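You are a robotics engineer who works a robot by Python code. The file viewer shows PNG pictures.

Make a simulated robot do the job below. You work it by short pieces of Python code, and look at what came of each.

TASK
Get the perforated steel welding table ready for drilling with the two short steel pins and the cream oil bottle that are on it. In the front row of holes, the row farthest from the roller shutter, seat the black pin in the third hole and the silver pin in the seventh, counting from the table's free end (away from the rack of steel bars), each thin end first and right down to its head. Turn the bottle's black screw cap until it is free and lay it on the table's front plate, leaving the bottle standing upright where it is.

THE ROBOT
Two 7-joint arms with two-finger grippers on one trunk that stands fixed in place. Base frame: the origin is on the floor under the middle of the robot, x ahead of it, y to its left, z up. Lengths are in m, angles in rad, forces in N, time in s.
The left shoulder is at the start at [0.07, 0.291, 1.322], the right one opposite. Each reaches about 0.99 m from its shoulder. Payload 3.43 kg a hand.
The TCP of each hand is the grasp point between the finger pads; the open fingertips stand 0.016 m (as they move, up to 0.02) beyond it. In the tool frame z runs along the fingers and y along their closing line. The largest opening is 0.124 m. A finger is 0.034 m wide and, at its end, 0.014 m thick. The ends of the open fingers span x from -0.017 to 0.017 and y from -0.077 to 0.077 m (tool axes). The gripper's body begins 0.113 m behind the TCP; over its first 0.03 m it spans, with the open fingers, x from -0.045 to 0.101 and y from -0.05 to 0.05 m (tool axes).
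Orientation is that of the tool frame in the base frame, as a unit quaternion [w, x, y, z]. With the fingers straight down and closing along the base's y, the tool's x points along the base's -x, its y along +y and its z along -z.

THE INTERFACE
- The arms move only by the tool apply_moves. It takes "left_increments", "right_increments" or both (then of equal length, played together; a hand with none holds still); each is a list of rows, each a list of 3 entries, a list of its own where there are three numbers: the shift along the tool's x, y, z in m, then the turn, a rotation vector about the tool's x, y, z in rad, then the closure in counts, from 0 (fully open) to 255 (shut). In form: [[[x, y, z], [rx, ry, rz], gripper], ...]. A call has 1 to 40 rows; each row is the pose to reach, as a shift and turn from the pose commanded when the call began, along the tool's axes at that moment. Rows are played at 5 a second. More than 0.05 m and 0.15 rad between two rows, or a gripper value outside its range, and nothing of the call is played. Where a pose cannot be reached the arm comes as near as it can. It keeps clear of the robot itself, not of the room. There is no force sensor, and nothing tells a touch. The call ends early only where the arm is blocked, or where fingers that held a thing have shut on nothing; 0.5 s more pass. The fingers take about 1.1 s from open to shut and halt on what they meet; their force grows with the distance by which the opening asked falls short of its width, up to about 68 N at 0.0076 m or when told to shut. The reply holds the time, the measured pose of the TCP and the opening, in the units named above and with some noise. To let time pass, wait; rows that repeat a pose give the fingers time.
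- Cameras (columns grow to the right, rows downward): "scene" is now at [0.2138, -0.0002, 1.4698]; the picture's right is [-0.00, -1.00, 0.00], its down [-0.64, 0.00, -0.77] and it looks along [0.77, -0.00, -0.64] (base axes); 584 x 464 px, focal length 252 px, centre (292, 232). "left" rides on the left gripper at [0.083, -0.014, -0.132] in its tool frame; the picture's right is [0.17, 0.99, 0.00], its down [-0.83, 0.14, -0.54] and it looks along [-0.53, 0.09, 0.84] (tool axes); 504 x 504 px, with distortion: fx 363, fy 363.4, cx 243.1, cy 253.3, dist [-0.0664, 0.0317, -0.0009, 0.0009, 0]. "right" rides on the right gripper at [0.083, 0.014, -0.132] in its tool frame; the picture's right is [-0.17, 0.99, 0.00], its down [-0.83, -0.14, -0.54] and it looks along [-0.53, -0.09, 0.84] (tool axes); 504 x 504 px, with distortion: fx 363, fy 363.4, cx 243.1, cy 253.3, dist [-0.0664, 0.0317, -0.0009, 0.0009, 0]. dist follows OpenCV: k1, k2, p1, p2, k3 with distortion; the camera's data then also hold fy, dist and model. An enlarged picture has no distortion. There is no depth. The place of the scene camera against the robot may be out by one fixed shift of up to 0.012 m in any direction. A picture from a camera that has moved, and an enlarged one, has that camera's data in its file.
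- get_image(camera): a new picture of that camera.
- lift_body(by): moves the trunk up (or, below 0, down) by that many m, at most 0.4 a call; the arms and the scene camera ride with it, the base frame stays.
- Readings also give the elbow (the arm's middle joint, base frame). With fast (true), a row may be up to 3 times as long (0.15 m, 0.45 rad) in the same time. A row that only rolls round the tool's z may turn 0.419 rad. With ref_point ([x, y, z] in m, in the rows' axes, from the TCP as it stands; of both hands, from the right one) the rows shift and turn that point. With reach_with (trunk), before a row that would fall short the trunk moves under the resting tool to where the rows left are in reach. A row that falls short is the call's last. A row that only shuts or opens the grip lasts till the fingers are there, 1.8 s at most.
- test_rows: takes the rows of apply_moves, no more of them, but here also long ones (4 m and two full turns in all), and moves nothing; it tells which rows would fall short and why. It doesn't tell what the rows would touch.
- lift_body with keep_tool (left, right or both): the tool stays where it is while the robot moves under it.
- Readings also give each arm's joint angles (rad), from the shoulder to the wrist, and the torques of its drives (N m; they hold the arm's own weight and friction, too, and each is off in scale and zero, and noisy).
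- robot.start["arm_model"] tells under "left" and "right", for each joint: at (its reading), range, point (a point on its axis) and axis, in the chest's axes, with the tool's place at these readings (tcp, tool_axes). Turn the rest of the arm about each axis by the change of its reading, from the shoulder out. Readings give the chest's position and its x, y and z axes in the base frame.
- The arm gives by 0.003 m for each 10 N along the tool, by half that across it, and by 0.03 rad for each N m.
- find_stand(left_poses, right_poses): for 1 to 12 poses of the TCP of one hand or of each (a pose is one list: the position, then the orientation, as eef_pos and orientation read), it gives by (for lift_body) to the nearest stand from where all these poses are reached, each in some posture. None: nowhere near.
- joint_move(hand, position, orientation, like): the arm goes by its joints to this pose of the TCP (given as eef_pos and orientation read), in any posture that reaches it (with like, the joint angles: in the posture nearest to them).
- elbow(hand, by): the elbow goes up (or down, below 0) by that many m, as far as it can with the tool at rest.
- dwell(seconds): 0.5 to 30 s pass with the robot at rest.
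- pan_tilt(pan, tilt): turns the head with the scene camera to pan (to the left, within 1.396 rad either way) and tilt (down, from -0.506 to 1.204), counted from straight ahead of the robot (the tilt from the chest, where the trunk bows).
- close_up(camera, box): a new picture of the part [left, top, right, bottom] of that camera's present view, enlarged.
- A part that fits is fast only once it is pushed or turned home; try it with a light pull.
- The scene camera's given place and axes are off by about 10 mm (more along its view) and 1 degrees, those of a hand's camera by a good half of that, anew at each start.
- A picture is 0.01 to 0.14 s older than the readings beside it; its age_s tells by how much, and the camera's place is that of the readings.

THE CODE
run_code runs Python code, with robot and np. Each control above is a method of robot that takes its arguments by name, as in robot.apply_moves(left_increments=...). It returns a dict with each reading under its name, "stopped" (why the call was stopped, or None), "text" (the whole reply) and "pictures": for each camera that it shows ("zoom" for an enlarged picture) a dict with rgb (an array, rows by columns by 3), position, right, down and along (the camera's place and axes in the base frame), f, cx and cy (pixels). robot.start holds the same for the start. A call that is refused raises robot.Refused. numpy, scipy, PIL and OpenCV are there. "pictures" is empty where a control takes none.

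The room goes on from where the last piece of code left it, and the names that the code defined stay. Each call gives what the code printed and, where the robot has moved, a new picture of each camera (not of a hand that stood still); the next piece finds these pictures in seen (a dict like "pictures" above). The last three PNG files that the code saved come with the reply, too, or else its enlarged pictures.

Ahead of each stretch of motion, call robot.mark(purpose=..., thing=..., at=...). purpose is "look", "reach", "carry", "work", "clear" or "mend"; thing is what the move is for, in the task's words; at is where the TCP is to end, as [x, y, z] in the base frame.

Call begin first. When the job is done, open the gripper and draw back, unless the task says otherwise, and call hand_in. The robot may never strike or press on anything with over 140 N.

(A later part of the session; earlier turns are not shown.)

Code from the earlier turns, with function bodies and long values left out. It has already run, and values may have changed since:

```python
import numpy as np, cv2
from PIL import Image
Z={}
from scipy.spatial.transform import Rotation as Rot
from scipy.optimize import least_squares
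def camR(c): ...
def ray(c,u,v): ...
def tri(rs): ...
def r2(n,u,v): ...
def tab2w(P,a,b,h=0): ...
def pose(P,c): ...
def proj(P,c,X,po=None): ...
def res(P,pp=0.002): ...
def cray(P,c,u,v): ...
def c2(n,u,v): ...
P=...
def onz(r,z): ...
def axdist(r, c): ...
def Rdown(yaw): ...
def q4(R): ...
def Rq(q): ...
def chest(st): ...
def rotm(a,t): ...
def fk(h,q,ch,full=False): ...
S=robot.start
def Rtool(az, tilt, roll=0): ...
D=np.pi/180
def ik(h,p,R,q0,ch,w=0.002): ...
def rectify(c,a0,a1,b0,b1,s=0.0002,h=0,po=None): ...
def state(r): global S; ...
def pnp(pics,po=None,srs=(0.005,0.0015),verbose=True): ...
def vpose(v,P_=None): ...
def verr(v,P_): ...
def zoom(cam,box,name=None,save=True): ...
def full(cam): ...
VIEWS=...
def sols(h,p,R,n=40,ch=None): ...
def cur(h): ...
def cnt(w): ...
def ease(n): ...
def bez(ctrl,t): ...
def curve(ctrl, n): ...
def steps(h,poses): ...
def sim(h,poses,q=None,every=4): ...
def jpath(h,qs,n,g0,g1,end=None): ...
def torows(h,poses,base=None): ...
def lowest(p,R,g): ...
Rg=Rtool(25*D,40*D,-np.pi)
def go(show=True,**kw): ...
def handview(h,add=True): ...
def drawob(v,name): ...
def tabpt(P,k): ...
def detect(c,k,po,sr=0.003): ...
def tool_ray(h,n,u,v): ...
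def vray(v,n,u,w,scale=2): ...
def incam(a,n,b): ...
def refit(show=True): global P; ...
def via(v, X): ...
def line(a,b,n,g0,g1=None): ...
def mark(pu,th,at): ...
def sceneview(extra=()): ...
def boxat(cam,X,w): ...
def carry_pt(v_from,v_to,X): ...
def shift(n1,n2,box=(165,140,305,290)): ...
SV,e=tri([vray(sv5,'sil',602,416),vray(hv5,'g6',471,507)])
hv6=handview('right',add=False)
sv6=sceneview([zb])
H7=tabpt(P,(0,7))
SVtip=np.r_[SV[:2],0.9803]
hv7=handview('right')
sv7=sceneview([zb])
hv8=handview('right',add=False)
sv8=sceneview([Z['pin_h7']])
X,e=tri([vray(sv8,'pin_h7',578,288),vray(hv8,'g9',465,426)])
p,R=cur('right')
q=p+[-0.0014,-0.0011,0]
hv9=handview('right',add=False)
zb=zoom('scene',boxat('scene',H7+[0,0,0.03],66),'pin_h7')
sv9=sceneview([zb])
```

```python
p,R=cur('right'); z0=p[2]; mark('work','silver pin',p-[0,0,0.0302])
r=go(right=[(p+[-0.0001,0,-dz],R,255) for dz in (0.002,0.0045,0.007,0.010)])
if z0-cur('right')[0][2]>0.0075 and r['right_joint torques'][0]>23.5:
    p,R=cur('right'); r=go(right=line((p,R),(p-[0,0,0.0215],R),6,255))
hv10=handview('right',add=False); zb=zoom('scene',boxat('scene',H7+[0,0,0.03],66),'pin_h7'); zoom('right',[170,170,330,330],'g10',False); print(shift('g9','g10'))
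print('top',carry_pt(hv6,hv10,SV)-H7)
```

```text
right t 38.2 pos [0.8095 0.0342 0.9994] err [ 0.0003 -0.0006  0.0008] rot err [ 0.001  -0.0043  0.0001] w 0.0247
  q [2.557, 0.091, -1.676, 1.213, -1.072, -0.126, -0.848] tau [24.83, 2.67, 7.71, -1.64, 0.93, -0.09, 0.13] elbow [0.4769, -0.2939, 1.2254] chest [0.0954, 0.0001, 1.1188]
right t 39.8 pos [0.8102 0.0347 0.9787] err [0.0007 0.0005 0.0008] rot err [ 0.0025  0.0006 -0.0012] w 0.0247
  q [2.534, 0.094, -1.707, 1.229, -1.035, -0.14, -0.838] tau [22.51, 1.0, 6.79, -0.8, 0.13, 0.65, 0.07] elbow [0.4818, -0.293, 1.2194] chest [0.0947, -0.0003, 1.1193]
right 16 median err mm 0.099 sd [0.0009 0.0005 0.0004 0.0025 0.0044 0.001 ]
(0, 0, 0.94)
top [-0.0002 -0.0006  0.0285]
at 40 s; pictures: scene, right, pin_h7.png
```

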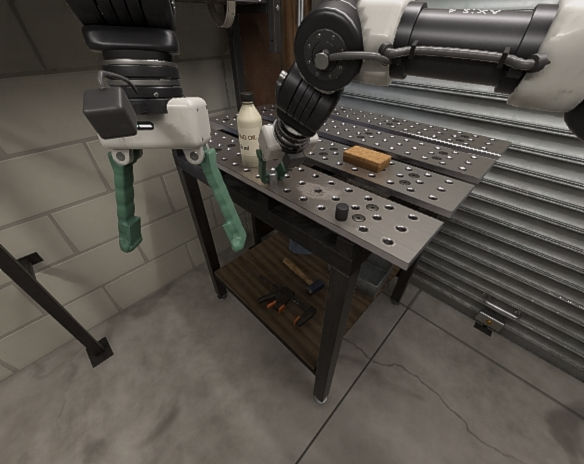

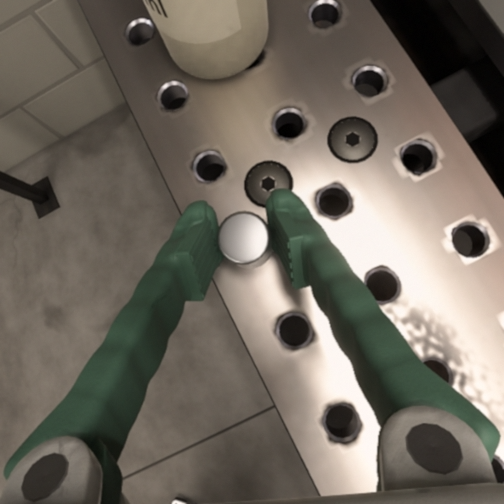

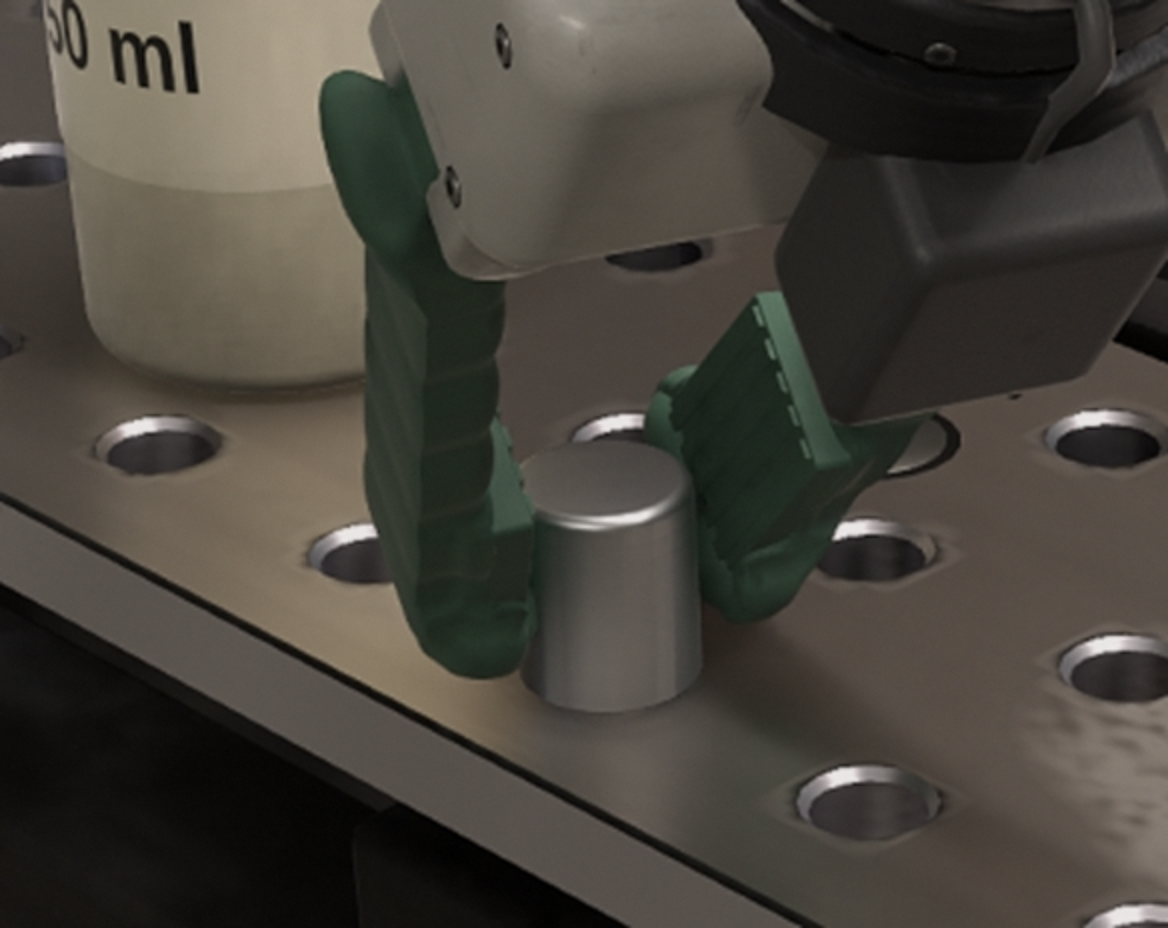

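```python
p,R=cur('right'); mark('clear','silver pin',p)
r=go(right=[(p,R,cnt(0.05))])
zb=zoom('scene',boxat('scene',H7+[0,0,0.015],50),'pin_h7'); sv10=sceneview([zb])
hv11=handview('right'); zoom('right',[100,0,340,240],'bot_r'); zoom('scene',[215,30,435,205],'b')
```

```text
right t 40.5 pos [0.809  0.0339 0.9759] err [-0.0012 -0.0008 -0.0028] rot err [-0.0024  0.0021 -0.0009] w 0.0501
  q [2.531, 0.098, -1.709, 1.239, -1.033, -0.147, -0.833] tau [26.04, 2.8, 8.49, -2.63, 1.33, -0.51, 0.09] elbow [0.4803, -0.2983, 1.2179] chest [0.0951, -0.0004, 1.1193]
scene 84 median err mm 0.087 sd [0.0001 0.0002 0.0002 0.0001 0.0001 0.0002]
right 16 median err mm 0.138 sd [0.0008 0.0005 0.0003 0.0025 0.004  0.001 ]
at 41 s; pictures: scene, right, pin_h7.png, bot_r.png, b.png
```

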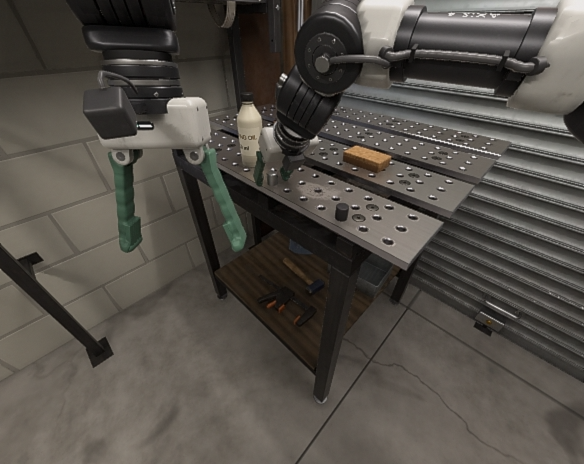

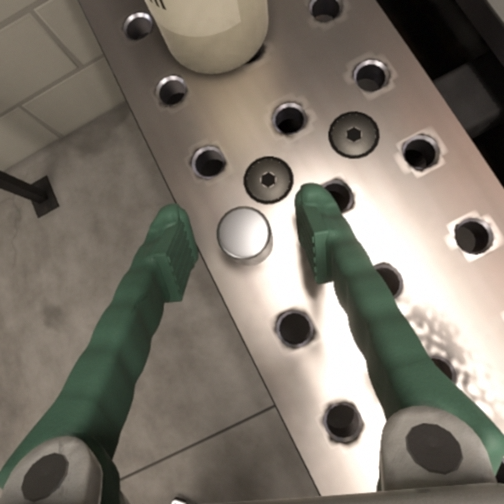

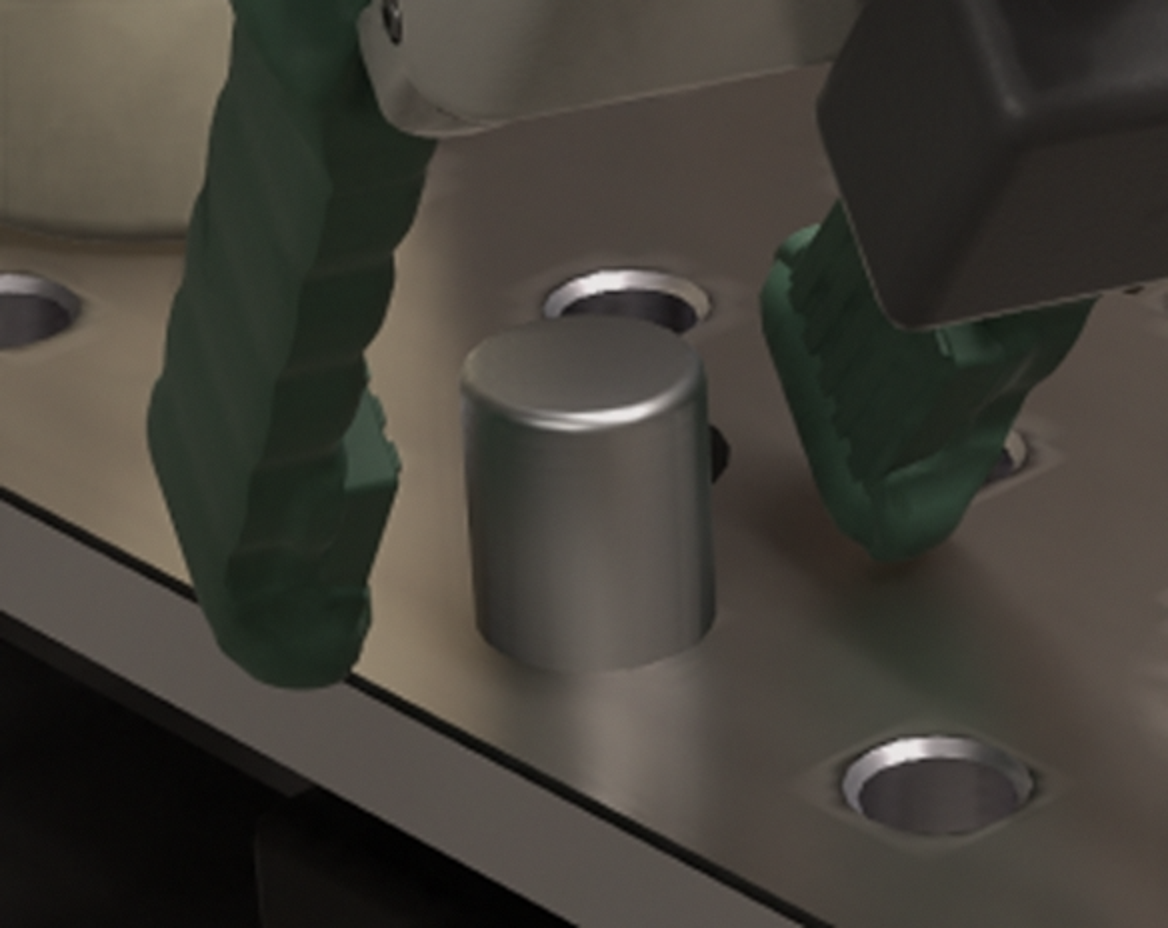

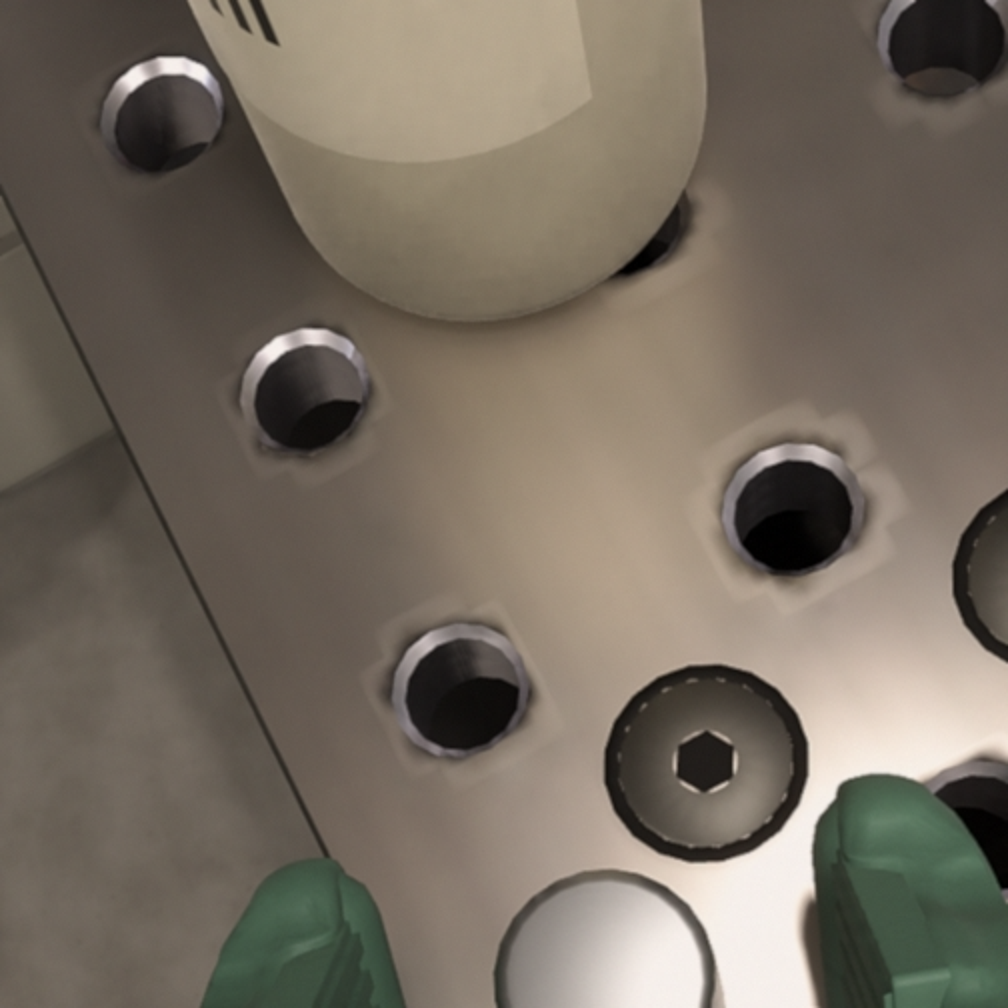

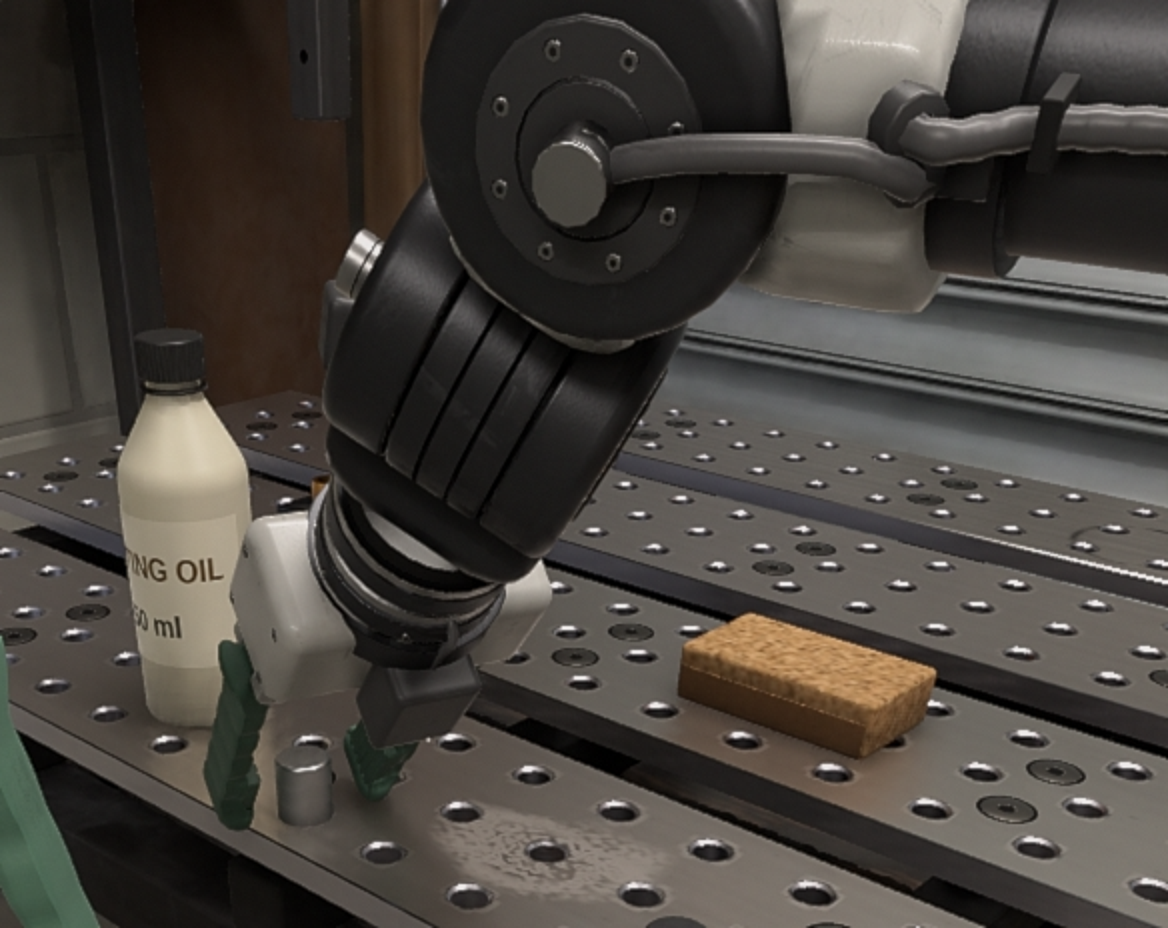

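```python
print('silver top',tri([vray(sv10,'pin_h7',584,370),vray(hv11,'bot_r',605,976)])[0]-H7)
rays=[vray(hv11,'bot_r',*uv) for uv in [(188,0),(280,180),(702,0),(707,90)]]+[vray(VIEWS[3],'s2d',*uv) for uv in [(393,370),(450,820),(654,360),(686,800)]]+[vray(VIEWS[2],'l_bottle',*uv) for uv in [(426,200),(684,235),(333,620),(634,650)]]
def ad(r,c): o,d=r; return abs(d[0]*(c[1]-o[1])-d[1]*(c[0]-o[0]))/np.hypot(d[0],d[1])
s=least_squares(lambda x:[ad(r,x)-x[2] for r in rays],[.925,.093,.03]); BC=np.r_[s.x[:2],P[2]]; print('bottle',s.x,s.fun)
print([axdist(vray(VIEWS[3],'s2d',*uv),BC) for uv in [(425,90),(564,84),(433,168),(567,163),(437,192),(571,186),(447,205),(392,355),(495,85)]])
print('cap near edges',[axdist(vray(VIEWS[3],'s2d',*uv),BC-[0.0145,0.002,0]) for uv in [(496,102),(501,180),(503,195),(504,206)]])
def toolray(v,c,u,w,tcp,scale=2):
    o,d=vray(v,c,u,w,scale); return tcp[1].inv().apply(o-tcp[0]),tcp[1].inv().apply(d)
print('box corner',tri([toolray(sv10,'pin_h7',900,326,cur('right')),toolray(sv6,'sil2',1112,168,hv6['tcp']),toolray(sv7,sv7['pics'][-1],846,50,hv7['tcp'])]))
for uv in [(368,743),(447,728),(398,685),(479,675)]:
    o,d=toolray(sv10,'b',*uv,cur('right')); print(uv,[(o+d*(x-o[0])/d[0]).round(3) for x in (-0.06,-0.07)])
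print('housing corner',tri([toolray(sv10,'b',268,700,cur('right')),toolray(sv6,'sil2',905,35,hv6['tcp'])]))
zoom('scene',[60,0,230,180],'a')
```

```text
silver top [ 0.0004 -0.      0.0271]
bottle [0.9243 0.0915 0.03  ] [ 0.0005 -0.0002  0.0002  0.0001 -0.0005  0.0002  0.0001 -0.      0.0002 -0.0003 -0.0006  0.0003]
[(0.0148, 1.1221), (-0.0151, 1.1223), (0.0151, 1.1068), (-0.0142, 1.1067), (0.0149, 1.1019), (-0.0147, 1.1021), (0.013, 1.0992), (0.0293, 1.0688), (-0.0002, 1.1225)]
cap near edges [(-0.0003, 1.1219), (0.0004, 1.1069), (0.0003, 1.1039), (0.0003, 1.1017)]
box corner (array([-0.044 , -0.0141, -0.1135]), [np.float64(0.0005015827452459233), np.float64(0.0005704122149372558), np.float64(0.0002256753883010246)])
(368, 743) [array([-0.06 , -0.034, -0.157]), array([-0.07 , -0.045, -0.182])]
(447, 728) [array([-0.06 , -0.006, -0.156]), array([-0.07 , -0.018, -0.181])]
(398, 685) [array([-0.06 , -0.035, -0.195]), array([-0.07 , -0.046, -0.217])]
(479, 675) [array([-0.06 , -0.008, -0.191]), array([-0.07 , -0.02 , -0.213])]
housing corner (array([-0.0234, -0.0485, -0.1212]), [np.float64(0.00013673348360524764), np.float64(0.00013673348360527688)])
at 41 s; pictures: a.png
```

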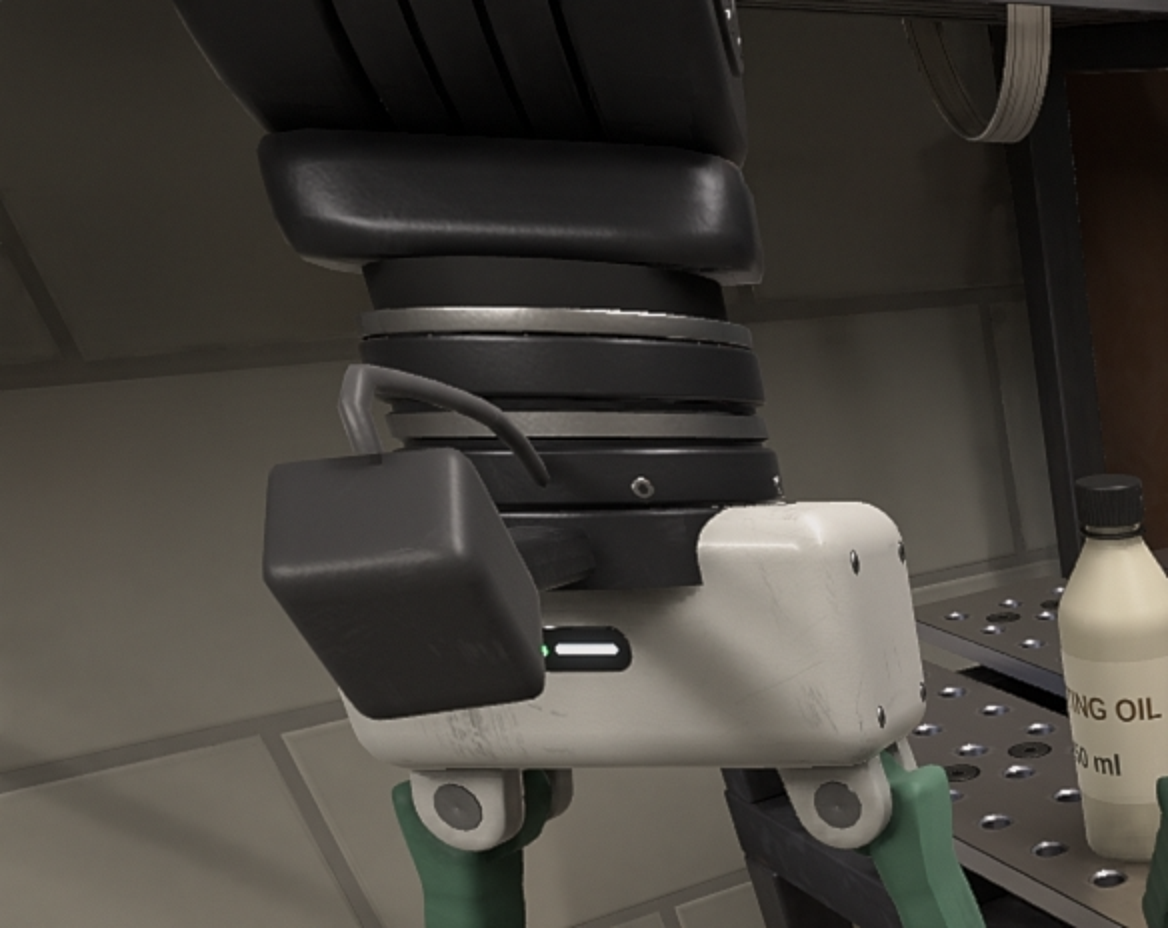

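```python
CH=chest(S)
CMD={'right':(np.array([0.8089,0.0339,0.9767]),Rot.from_rotvec([0.0093,-0.0013,-0.0007])*Rg)}
CAP=np.array([BC[0],BC[1],1.1143]); CT=np.array([-0.009,0,0.0105])
def capp(az,dz=0,back=0,c=None,tilt=70):
    R=Rtool(az*D,tilt*D,np.pi); c=CAP if c is None else c
    return c+[0,0,dz]-R.apply(CT+[0,0,back]),R
for az in (-68,-62,-55,-15,15,22):
    print(az); ss=sols('left',*capp(az),n=24)
    for q,e,mg in ss[::max(1,len(ss)//6)]: print('  ',q.round(2),e.round(2),round(mg,2))
for az in (55,60,64):
    print('R',az); ss=sols('right',BC+[0,0,0.066],Rtool(az*D,78*D,np.pi),n=20)
    for q,e,mg in ss[::max(1,len(ss)//4)]: print('  ',q.round(2),e.round(2),round(mg,2))
c0=robot.start['pictures']['scene']; c0['cam']='scene'; c0['R0']=camR(c0)
print('strap',tri([vray(VIEWS[0],c0,240,97,1),vray(sv10,'a',1005,141)]))
print('strut foot',onz(vray(VIEWS[0],c0,124,360,1),0),'wall base',onz(vray(VIEWS[0],c0,10,403,1),0),onz(vray(VIEWS[0],c0,190,290,1),0))
c1=full('scene'); Image.fromarray(np.hstack([c0['rgb'][:,:300],c1['rgb'][:,:300]])).resize((1200,928)).save('a.png')
```

```text
-68
   [ 2.46  0.22 -1.82  0.43 -0.36  1.04 -1.63] [0.49 0.34 1.19] 0.39
   [ 2.45  0.2  -1.79  0.38 -0.43  1.05 -1.7 ] [0.49 0.33 1.19] 0.35
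   [ 2.45  0.19 -1.79  0.38 -0.43  1.05 -1.7 ] [0.49 0.33 1.19] 0.35
   [ 2.31  0.03  1.03  0.05 -0.51 -1.29  2.31] [0.49 0.33 1.15] 0.02
   [ 2.31  0.03  1.03  0.05 -0.51 -1.29  2.31] [0.49 0.33 1.15] 0.02
   [ 2.31  0.03  1.03  0.05 -0.51 -1.29  2.31] [0.49 0.33 1.15] 0.02
   [ 2.31  0.03  1.03  0.06 -0.51 -1.29  2.31] [0.49 0.33 1.15] 0.02
   [ 2.32 -0.18  1.16  0.43  0.35 -1.51  1.51] [0.49 0.25 1.16] 0.23
   [ 2.36 -0.13  1.19  0.33  0.49 -1.45  1.38] [0.49 0.27 1.17] 0.27
   [ 2.4  -0.07  1.25  0.17  0.55 -1.36  1.32] [0.49 0.3  1.18] 0.14
   [ 2.4  -0.06  1.26  0.15  0.55 -1.34  1.32] [0.49 0.3  1.18] 0.12
-62
   [ 2.58  0.29 -2.35  0.72  0.41  0.76 -0.89] [0.47 0.38 1.22] 0.21
   [ 2.42  0.27 -1.42  0.53 -0.8   0.7  -2.  ] [0.48 0.36 1.18] 0.5
   [ 2.43  0.19 -1.32  0.34 -0.96  0.7  -2.19] [0.49 0.33 1.19] 0.3
   [ 2.29  0.07  0.67  0.07 -0.97 -1.    2.87] [0.49 0.34 1.16] 0.04
   [ 2.19 -0.11  0.98  0.44 -0.89 -1.36  2.74] [0.5  0.28 1.11] 0.26
   [ 2.21 -0.32  1.09  0.77  0.03 -1.59  1.87] [0.49 0.2  1.11] 0.08
   [ 2.4  -0.2   1.27  0.43  0.9  -1.34  1.02] [0.49 0.24 1.18] 0.2
-55
   [ 2.63  0.38 -2.19  0.96  0.08  0.56 -1.11] [0.46 0.41 1.23] 0.33
   [ 2.45  0.42 -1.61  0.91 -0.49  0.5  -1.61] [0.47 0.42 1.19] 0.51
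   [ 2.21  0.2  -0.44  0.54 -1.2  -0.15 -2.48] [0.49 0.35 1.13] 0.27
   [ 2.18  0.13 -0.11  0.49 -1.24 -0.42 -2.66] [0.49 0.34 1.12] 0.22
   [ 2.12 -0.38  1.04  0.94 -0.35 -1.55  2.27] [0.48 0.17 1.09] 0.02
   [ 2.28 -0.38  1.07  0.81  0.8  -1.47  1.23] [0.48 0.17 1.14] 0.02
   [ 2.55 -0.18  1.87  0.49  1.24 -0.77  0.51] [0.48 0.25 1.22] 0.22
-15
   [ 2.72  0.33 -2.    1.36 -0.55 -0.37 -0.8 ] [0.45 0.39 1.27] 0.24
   [ 2.58  0.37 -1.73  1.34 -0.66 -0.46 -0.98] [0.46 0.4  1.23] 0.39
   [ 2.21  0.35 -1.06  1.31 -0.82 -0.73 -1.45] [0.48 0.39 1.11] 0.64
   [ 2.14  0.32 -0.93  1.31 -0.84 -0.8  -1.55] [0.48 0.39 1.09] 0.63
   [ 1.99  0.22 -0.64  1.31 -0.82 -0.95 -1.82] [0.49 0.36 1.04] 0.62
   [ 1.89  0.11 -0.43  1.33 -0.74 -1.07 -2.1 ] [0.48 0.32 1.01] 0.52
   [ 1.75 -0.1  -0.17  1.38 -0.38 -1.22 -2.72] [0.47 0.25 0.96] 0.29
   [ 1.74 -0.38  0.04  1.38  0.37 -1.22  2.6 ] [0.44 0.15 0.97] 0.02
15
   [ 2.59 -0.01 -1.7   0.96 -1.17 -0.76 -0.5 ] [0.47 0.25 1.24] 0.3
   [ 2.19  0.05 -0.97  1.09 -0.81 -1.37 -1.35] [0.5  0.28 1.11] 0.45
   [ 2.13  0.05 -0.93  1.13 -0.62 -1.42 -1.56] [0.5  0.28 1.09] 0.45
   [ 2.03  0.03 -0.92  1.19  0.05 -1.46 -2.2 ] [0.49 0.28 1.05] 0.43
   [ 2.11  0.05 -0.92  1.15 -0.52 -1.44 -1.66] [0.5  0.29 1.08] 0.45
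   [ 2.04  0.03 -0.92  1.19 -0.02 -1.46 -2.14] [0.49 0.28 1.05] 0.44
   [ 1.95 -0.23 -0.72  1.01  1.05 -1.23  2.98] [0.47 0.18 1.03] 0.02
   [ 1.93 -0.36 -0.48  0.96  1.16 -1.02  2.71] [0.46 0.14 1.03] 0.04
22
   [ 2.08 -0.05 -1.03  1.05  0.39 -1.51 -2.39] [0.49 0.24 1.07] 0.35
   [ 2.09 -0.03 -1.03  1.07  0.26 -1.52 -2.27] [0.49 0.25 1.07] 0.37
   [ 2.24 -0.03 -1.01  0.95 -0.82 -1.44 -1.26] [0.49 0.25 1.13] 0.37
   [ 2.1  -0.01 -1.01  1.08 -0.02 -1.53 -2.02] [0.49 0.26 1.08] 0.39
   [ 2.2  -0.02 -0.99  0.99 -0.71 -1.47 -1.39] [0.5  0.26 1.12] 0.38
   [ 2.2  -0.02 -0.99  0.99 -0.7  -1.47 -1.39] [0.5  0.26 1.11] 0.38
   [ 2.14 -0.01 -0.98  1.05 -0.37 -1.51 -1.71] [0.5  0.26 1.09] 0.39
   [ 2.02 -0.38 -0.59  0.76  1.21 -1.04  2.87] [0.46 0.13 1.06] 0.02
R 55
   [ 2.31  0.11 -1.95  0.83  0.08  0.26 -1.3 ] [ 0.5  -0.3   1.13] 0.51
   [ 2.08  0.09 -1.2   0.78 -0.44  0.18 -1.98] [ 0.49 -0.3   1.06] 0.5
   [ 1.91 -0.12 -0.25  0.62 -0.82 -0.28 -2.78] [ 0.48 -0.24  1.02] 0.22
   [ 1.85 -0.31  0.37  0.64 -0.79 -0.7   2.98] [ 0.47 -0.18  1.  ] 0.02
   [ 1.85 -0.38  0.54  0.67 -0.73 -0.83  2.81] [ 0.46 -0.16  1.  ] 0.02
R 60
   [ 2.31  0.05 -2.08  0.69  0.23  0.42 -1.18] [ 0.5  -0.28  1.12] 0.45
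   [ 2.28  0.07 -1.91  0.7   0.08  0.44 -1.35] [ 0.5  -0.29  1.12] 0.48
   [ 2.21  0.09 -1.65  0.7  -0.15  0.43 -1.61] [ 0.5  -0.29  1.1 ] 0.49
   [ 2.09 -0.   -0.98  0.53 -0.66  0.28 -2.27] [ 0.49 -0.26  1.07] 0.4
   [ 2.02 -0.21  0.29  0.29 -0.86 -0.51  2.98] [ 0.49 -0.22  1.06] 0.03
R 64
   [ 2.26  0.01 -2.    0.54  0.2   0.59 -1.24] [ 0.5  -0.27  1.11] 0.41
   [ 2.18  0.01 -1.46  0.5  -0.35  0.58 -1.86] [ 0.5  -0.26  1.09] 0.41
   [ 2.17 -0.04 -1.29  0.4  -0.52  0.56 -2.06] [ 0.49 -0.25  1.1 ] 0.36
   [ 2.11 -0.21  0.84  0.05 -0.59 -0.78  2.39] [ 0.49 -0.23  1.08] 0.02
   [ 2.26 -0.34  1.77  0.26  0.61 -0.9   0.95] [ 0.48 -0.19  1.11] 0.06
strap (array([1.3804, 0.2021, 1.2384]), [np.float64(0.0027847803505546627), np.float64(0.002784780350554683)])
strut foot [0.8602 0.9458 0.    ] wall base [0.6539 1.4151 0.    ] [1.3475 0.7187 0.    ]
at 41 s; pictures: a.png
```

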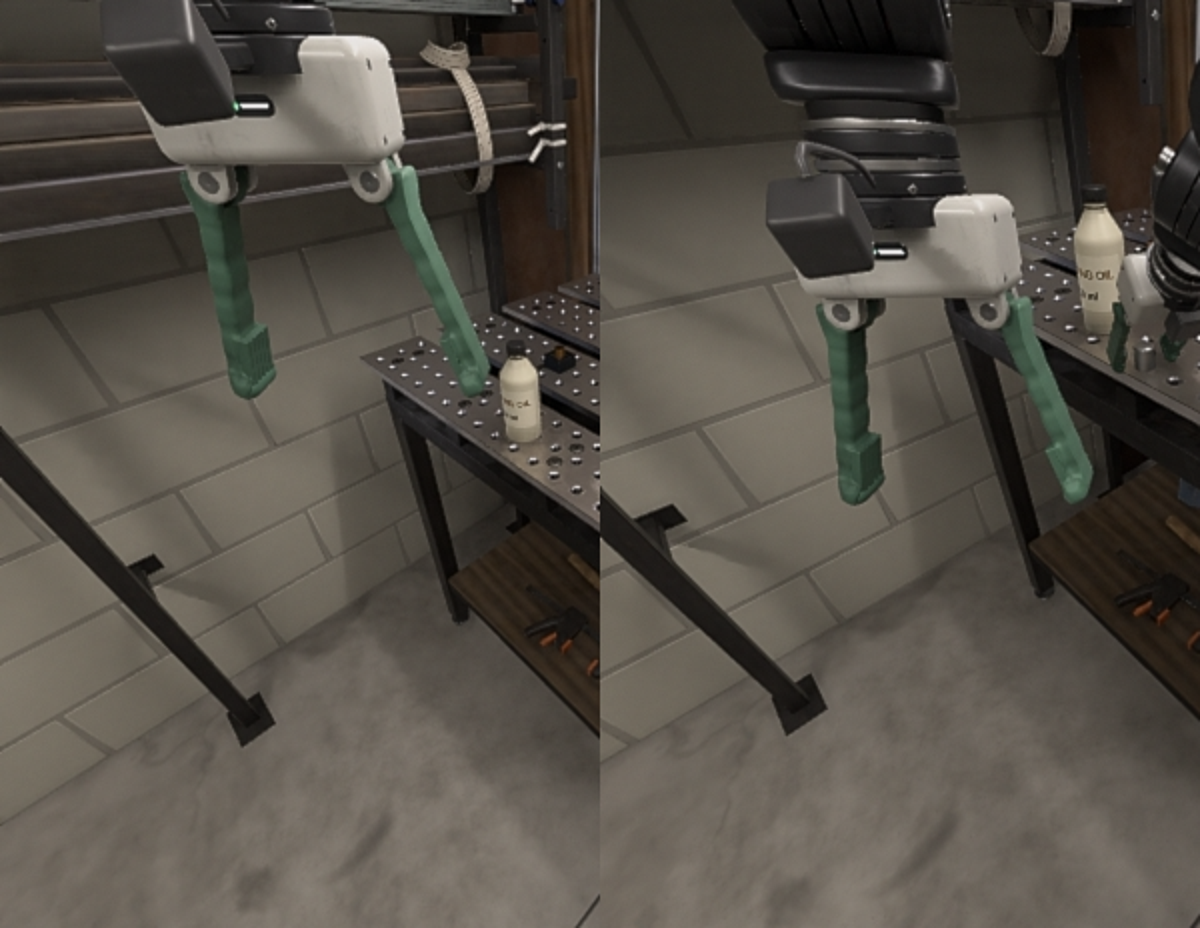

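```python
CT=np.array([0.009,0,0.0105])
def capp(az,dz=0,back=0,c=None,tilt=70):
    R=Rtool(az*D,tilt*D,0); c=CAP if c is None else c
    return c+[0,0,dz]-R.apply(CT+[0,0,back]),R
N=26
pL,RL=capp(-62,dz=0.002,back=0.04)
q0=np.array(S['left_joint angles']); q1,e=ik('left',pL,RL,np.array([2.55,.33,-1.9,.8,-.1,.8,1.85]),CH); print(q1,e)
qm=(q0+q1)/2; qm[0]=2.9; qm[3]=1.55; qm[4]=-0.45; qm[1]=0.45
pathL=jpath('left',[qm,q1],N,0,cnt(0.052))
HB=BC+[0,0,0.063]; RH_=Rtool(62*D,78*D,np.pi); zR=RH_.apply([0,0,1]); p0=CMD['right'][0]
pathR=curve([[*p0,25,40,180,cnt(.05)],[*(p0+[0,0,0.075]),28,44,180,cnt(.055)],[*(HB-0.11*zR+[-0.02,0,0.02]),55,72,180,cnt(.095)],[*(HB-0.10*zR),62,78,180,cnt(.095)],[*HB,62,78,180,cnt(.082)]],N)
print(steps('left',pathL),steps('right',pathR))
def tipgap(p,R,g):
    w=0.062*(1-g/255); pts=p+R.apply([[x,s*y,z] for x in(-.017,.017) for s in(-1,1) for y in (w,w+.014) for z in(0.02,0,-0.02)])
    return (np.linalg.norm(pts[:,:2]-BC[:2],axis=1)-0.03).min()
for a,b in list(zip(pathL,pathR))[1::2]: print(a[0].round(3),round(lowest(*a),3),b[0].round(3),round(lowest(*b),3),round(tipgap(*b),3))
ext=[(*capp(az),200) for az in (-62,-45,-30,-15,0,8,12,16,20)]
print(robot.test_rows(left_increments=torows('left',pathL+ext),right_increments=torows('right',pathR+[pathR[-1]]*len(ext),CMD['right']))['text'])
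```

```text
[ 2.5772  0.45   -1.9795  0.8831 -0.1196  0.7775  1.7941] 6.741169457640933e-06
(np.float64(0.026), 0.112) (np.float64(0.011), 0.077)
[0.53  0.121 1.033] 1.006 [0.809 0.034 0.985] 0.959 0.075
[0.543 0.102 1.035] 1.002 [0.811 0.033 0.998] 0.972 0.075
[0.562 0.078 1.041] 1.002 [0.814 0.03  1.013] 0.987 0.074
[0.587 0.052 1.053] 1.007 [0.821 0.025 1.027] 1.001 0.071
[0.618 0.03  1.072] 1.021 [0.831 0.02  1.037] 1.011 0.066
[0.655 0.015 1.094] 1.042 [0.843 0.017 1.042] 1.017 0.061
[0.699 0.012 1.116] 1.067 [0.857 0.017 1.042] 1.019 0.053
[0.746 0.021 1.134] 1.091 [0.872 0.022 1.038] 1.016 0.044
[0.792 0.041 1.146] 1.098 [0.886 0.034 1.033] 1.011 0.031
[0.833 0.067 1.15 ] 1.092 [0.899 0.049 1.027] 1.005 0.02
[0.866 0.094 1.149] 1.087 [0.91  0.066 1.021] 1.0 0.013
[0.89  0.116 1.145] 1.081 [0.919 0.082 1.017] 0.996 0.012
[0.904 0.131 1.142] 1.077 [0.924 0.092 1.014] 0.993 0.011
every row is in reach
at 41 s; pictures: scene
```

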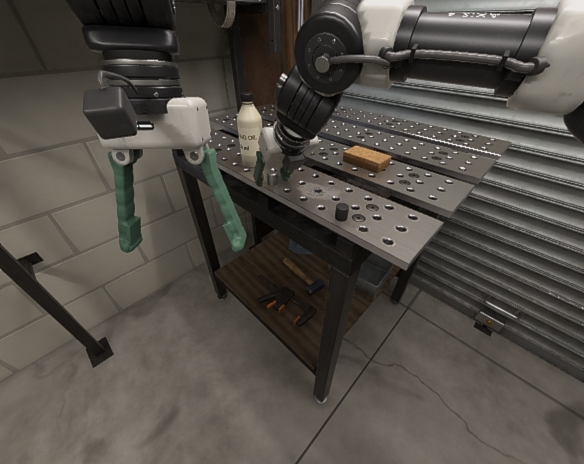

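```python
p0,_=cur('left'); zL=RL.apply([0,0,1])
pathL=curve([[*p0,0,-9.5,0,0],[p0[0]+.12,0.135,1.045,-5,25,0,30],[0.76,0.15,1.11,-30,55,0,80],[*(pL-0.06*zL+[-0.01,-0.015,-0.01]),-55,68,0,130],[*pL,-62,70,0,cnt(.052)]],N)
print(steps('left',pathL)); sim('left',pathL,every=2)
print(robot.test_rows(left_increments=torows('left',pathL+ext),right_increments=torows('right',pathR+[pathR[-1]]*len(ext),CMD['right']))['text'])
```

```text
(np.float64(0.025), 0.117)
0 [0.528 0.132 1.034] [ 2.95  0.3  -1.88  1.69 -1.45  0.8   2.89] 0.0052 [0.4  0.37 1.35]
2 [0.548 0.133 1.036] [ 2.95  0.31 -1.85  1.7  -1.45  0.71  2.88] 0.0039 [0.4  0.38 1.35]
4 [0.577 0.134 1.042] [ 2.95  0.32 -1.82  1.71 -1.45  0.57  2.86] 0.0 [0.4  0.38 1.35]
6 [0.614 0.137 1.052] [ 2.95  0.37 -1.81  1.74 -1.39  0.4   2.81] 0.0 [0.39 0.4  1.35]
8 [0.658 0.14  1.066] [ 2.94  0.44 -1.81  1.78 -1.29  0.22  2.71] 0.0 [0.39 0.42 1.34]
10 [0.705 0.144 1.083] [ 2.91  0.53 -1.82  1.79 -1.13  0.07  2.53] 0.0 [0.39 0.46 1.32]
12 [0.751 0.148 1.102] [ 2.85  0.63 -1.82  1.74 -0.92  0.01  2.27] 0.0 [0.38 0.49 1.29]
14 [0.795 0.15  1.118] [ 2.76  0.69 -1.82  1.62 -0.71  0.09  2.01] 0.0 [0.39 0.51 1.26]
16 [0.832 0.15  1.131] [ 2.68  0.68 -1.81  1.45 -0.55  0.25  1.83] 0.0 [0.4  0.51 1.24]
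18 [0.861 0.148 1.139] [ 2.62  0.63 -1.8   1.26 -0.45  0.43  1.72] 0.0 [0.42 0.49 1.23]
20 [0.882 0.143 1.143] [ 2.58  0.56 -1.8   1.09 -0.39  0.58  1.66] 0.0 [0.43 0.47 1.22]
22 [0.895 0.137 1.143] [ 2.55  0.5  -1.8   0.96 -0.36  0.69  1.63] 0.0 [0.45 0.45 1.21]
24 [0.902 0.132 1.143] [ 2.54  0.47 -1.81  0.88 -0.34  0.75  1.62] 0.0 [0.45 0.44 1.21]
25 [0.904 0.131 1.142] [ 2.53  0.45 -1.81  0.86 -0.33  0.76  1.61] 0.0 [0.46 0.43 1.21]
every row is in reach
at 41 s; pictures: scene
```

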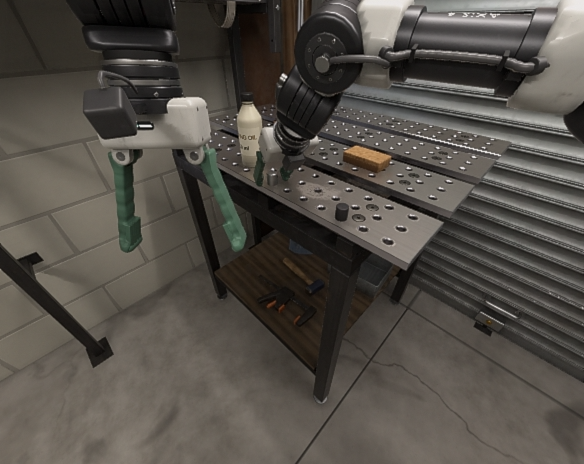

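```python
def go(show=True,**kw):
    r=state(robot.apply_moves(**{h+'_increments':torows(h,ps,CMD.get(h)) for h,ps in kw.items()}))
    if r['stopped']: print('STOPPED',r['stopped'])
    for h,ps in kw.items():
        CMD[h]=(np.array(ps[-1][0]),ps[-1][1])
    if show:
        for h in CMD:
            p,R=cur(h); print(h,'t',r['t'],'pos',p,'err',(p-CMD[h][0]).round(4),'rot err',(R*CMD[h][1].inv()).as_rotvec().round(4),'w',r[h+'_gripper_width'])
            print('  q',r[h+'_joint angles'],'tau',r[h+'_joint torques'],'elbow',r[h+'_elbow'])
    extra=[l for l in r['text'].split('\n') if l.split(':')[0] not in r]
    if extra: print(extra)
    return r
mark('reach','oil bottle',HB)
r=go(left=pathL,right=pathR)
zoom('scene',boxat('scene',BC+[0,0,0.11],150),'a'); zoom('left',[120,100,380,360],'b'); zoom('right',[80,30,420,370],'c')
```

```text
right t 46.2 pos [0.9241 0.0895 1.0134] err [-0.0002 -0.002  -0.0007] rot err [ 0.0011  0.0009 -0.0029] w 0.0826
  q [2.206, 0.07, -1.651, 0.648, -0.143, 0.501, -1.623] tau [29.56, -0.02, 6.5, 0.09, 2.27, 0.14, 0.13] elbow [0.4976, -0.2871, 1.0995]
left t 46.2 pos [0.9021 0.131  1.1405] err [-0.0014  0.0003 -0.0015] rot err [ 0.0021 -0.0002 -0.0017] w 0.0517
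  q [2.468, 0.436, -1.583, 0.799, -0.604, 0.717, 1.381] tau [31.52, -1.8, 9.26, -0.67, 1.98, 0.11, -0.4] elbow [0.462, 0.4273, 1.1934]
at 46 s; pictures: scene, right, left, a.png, b.png, c.png
```

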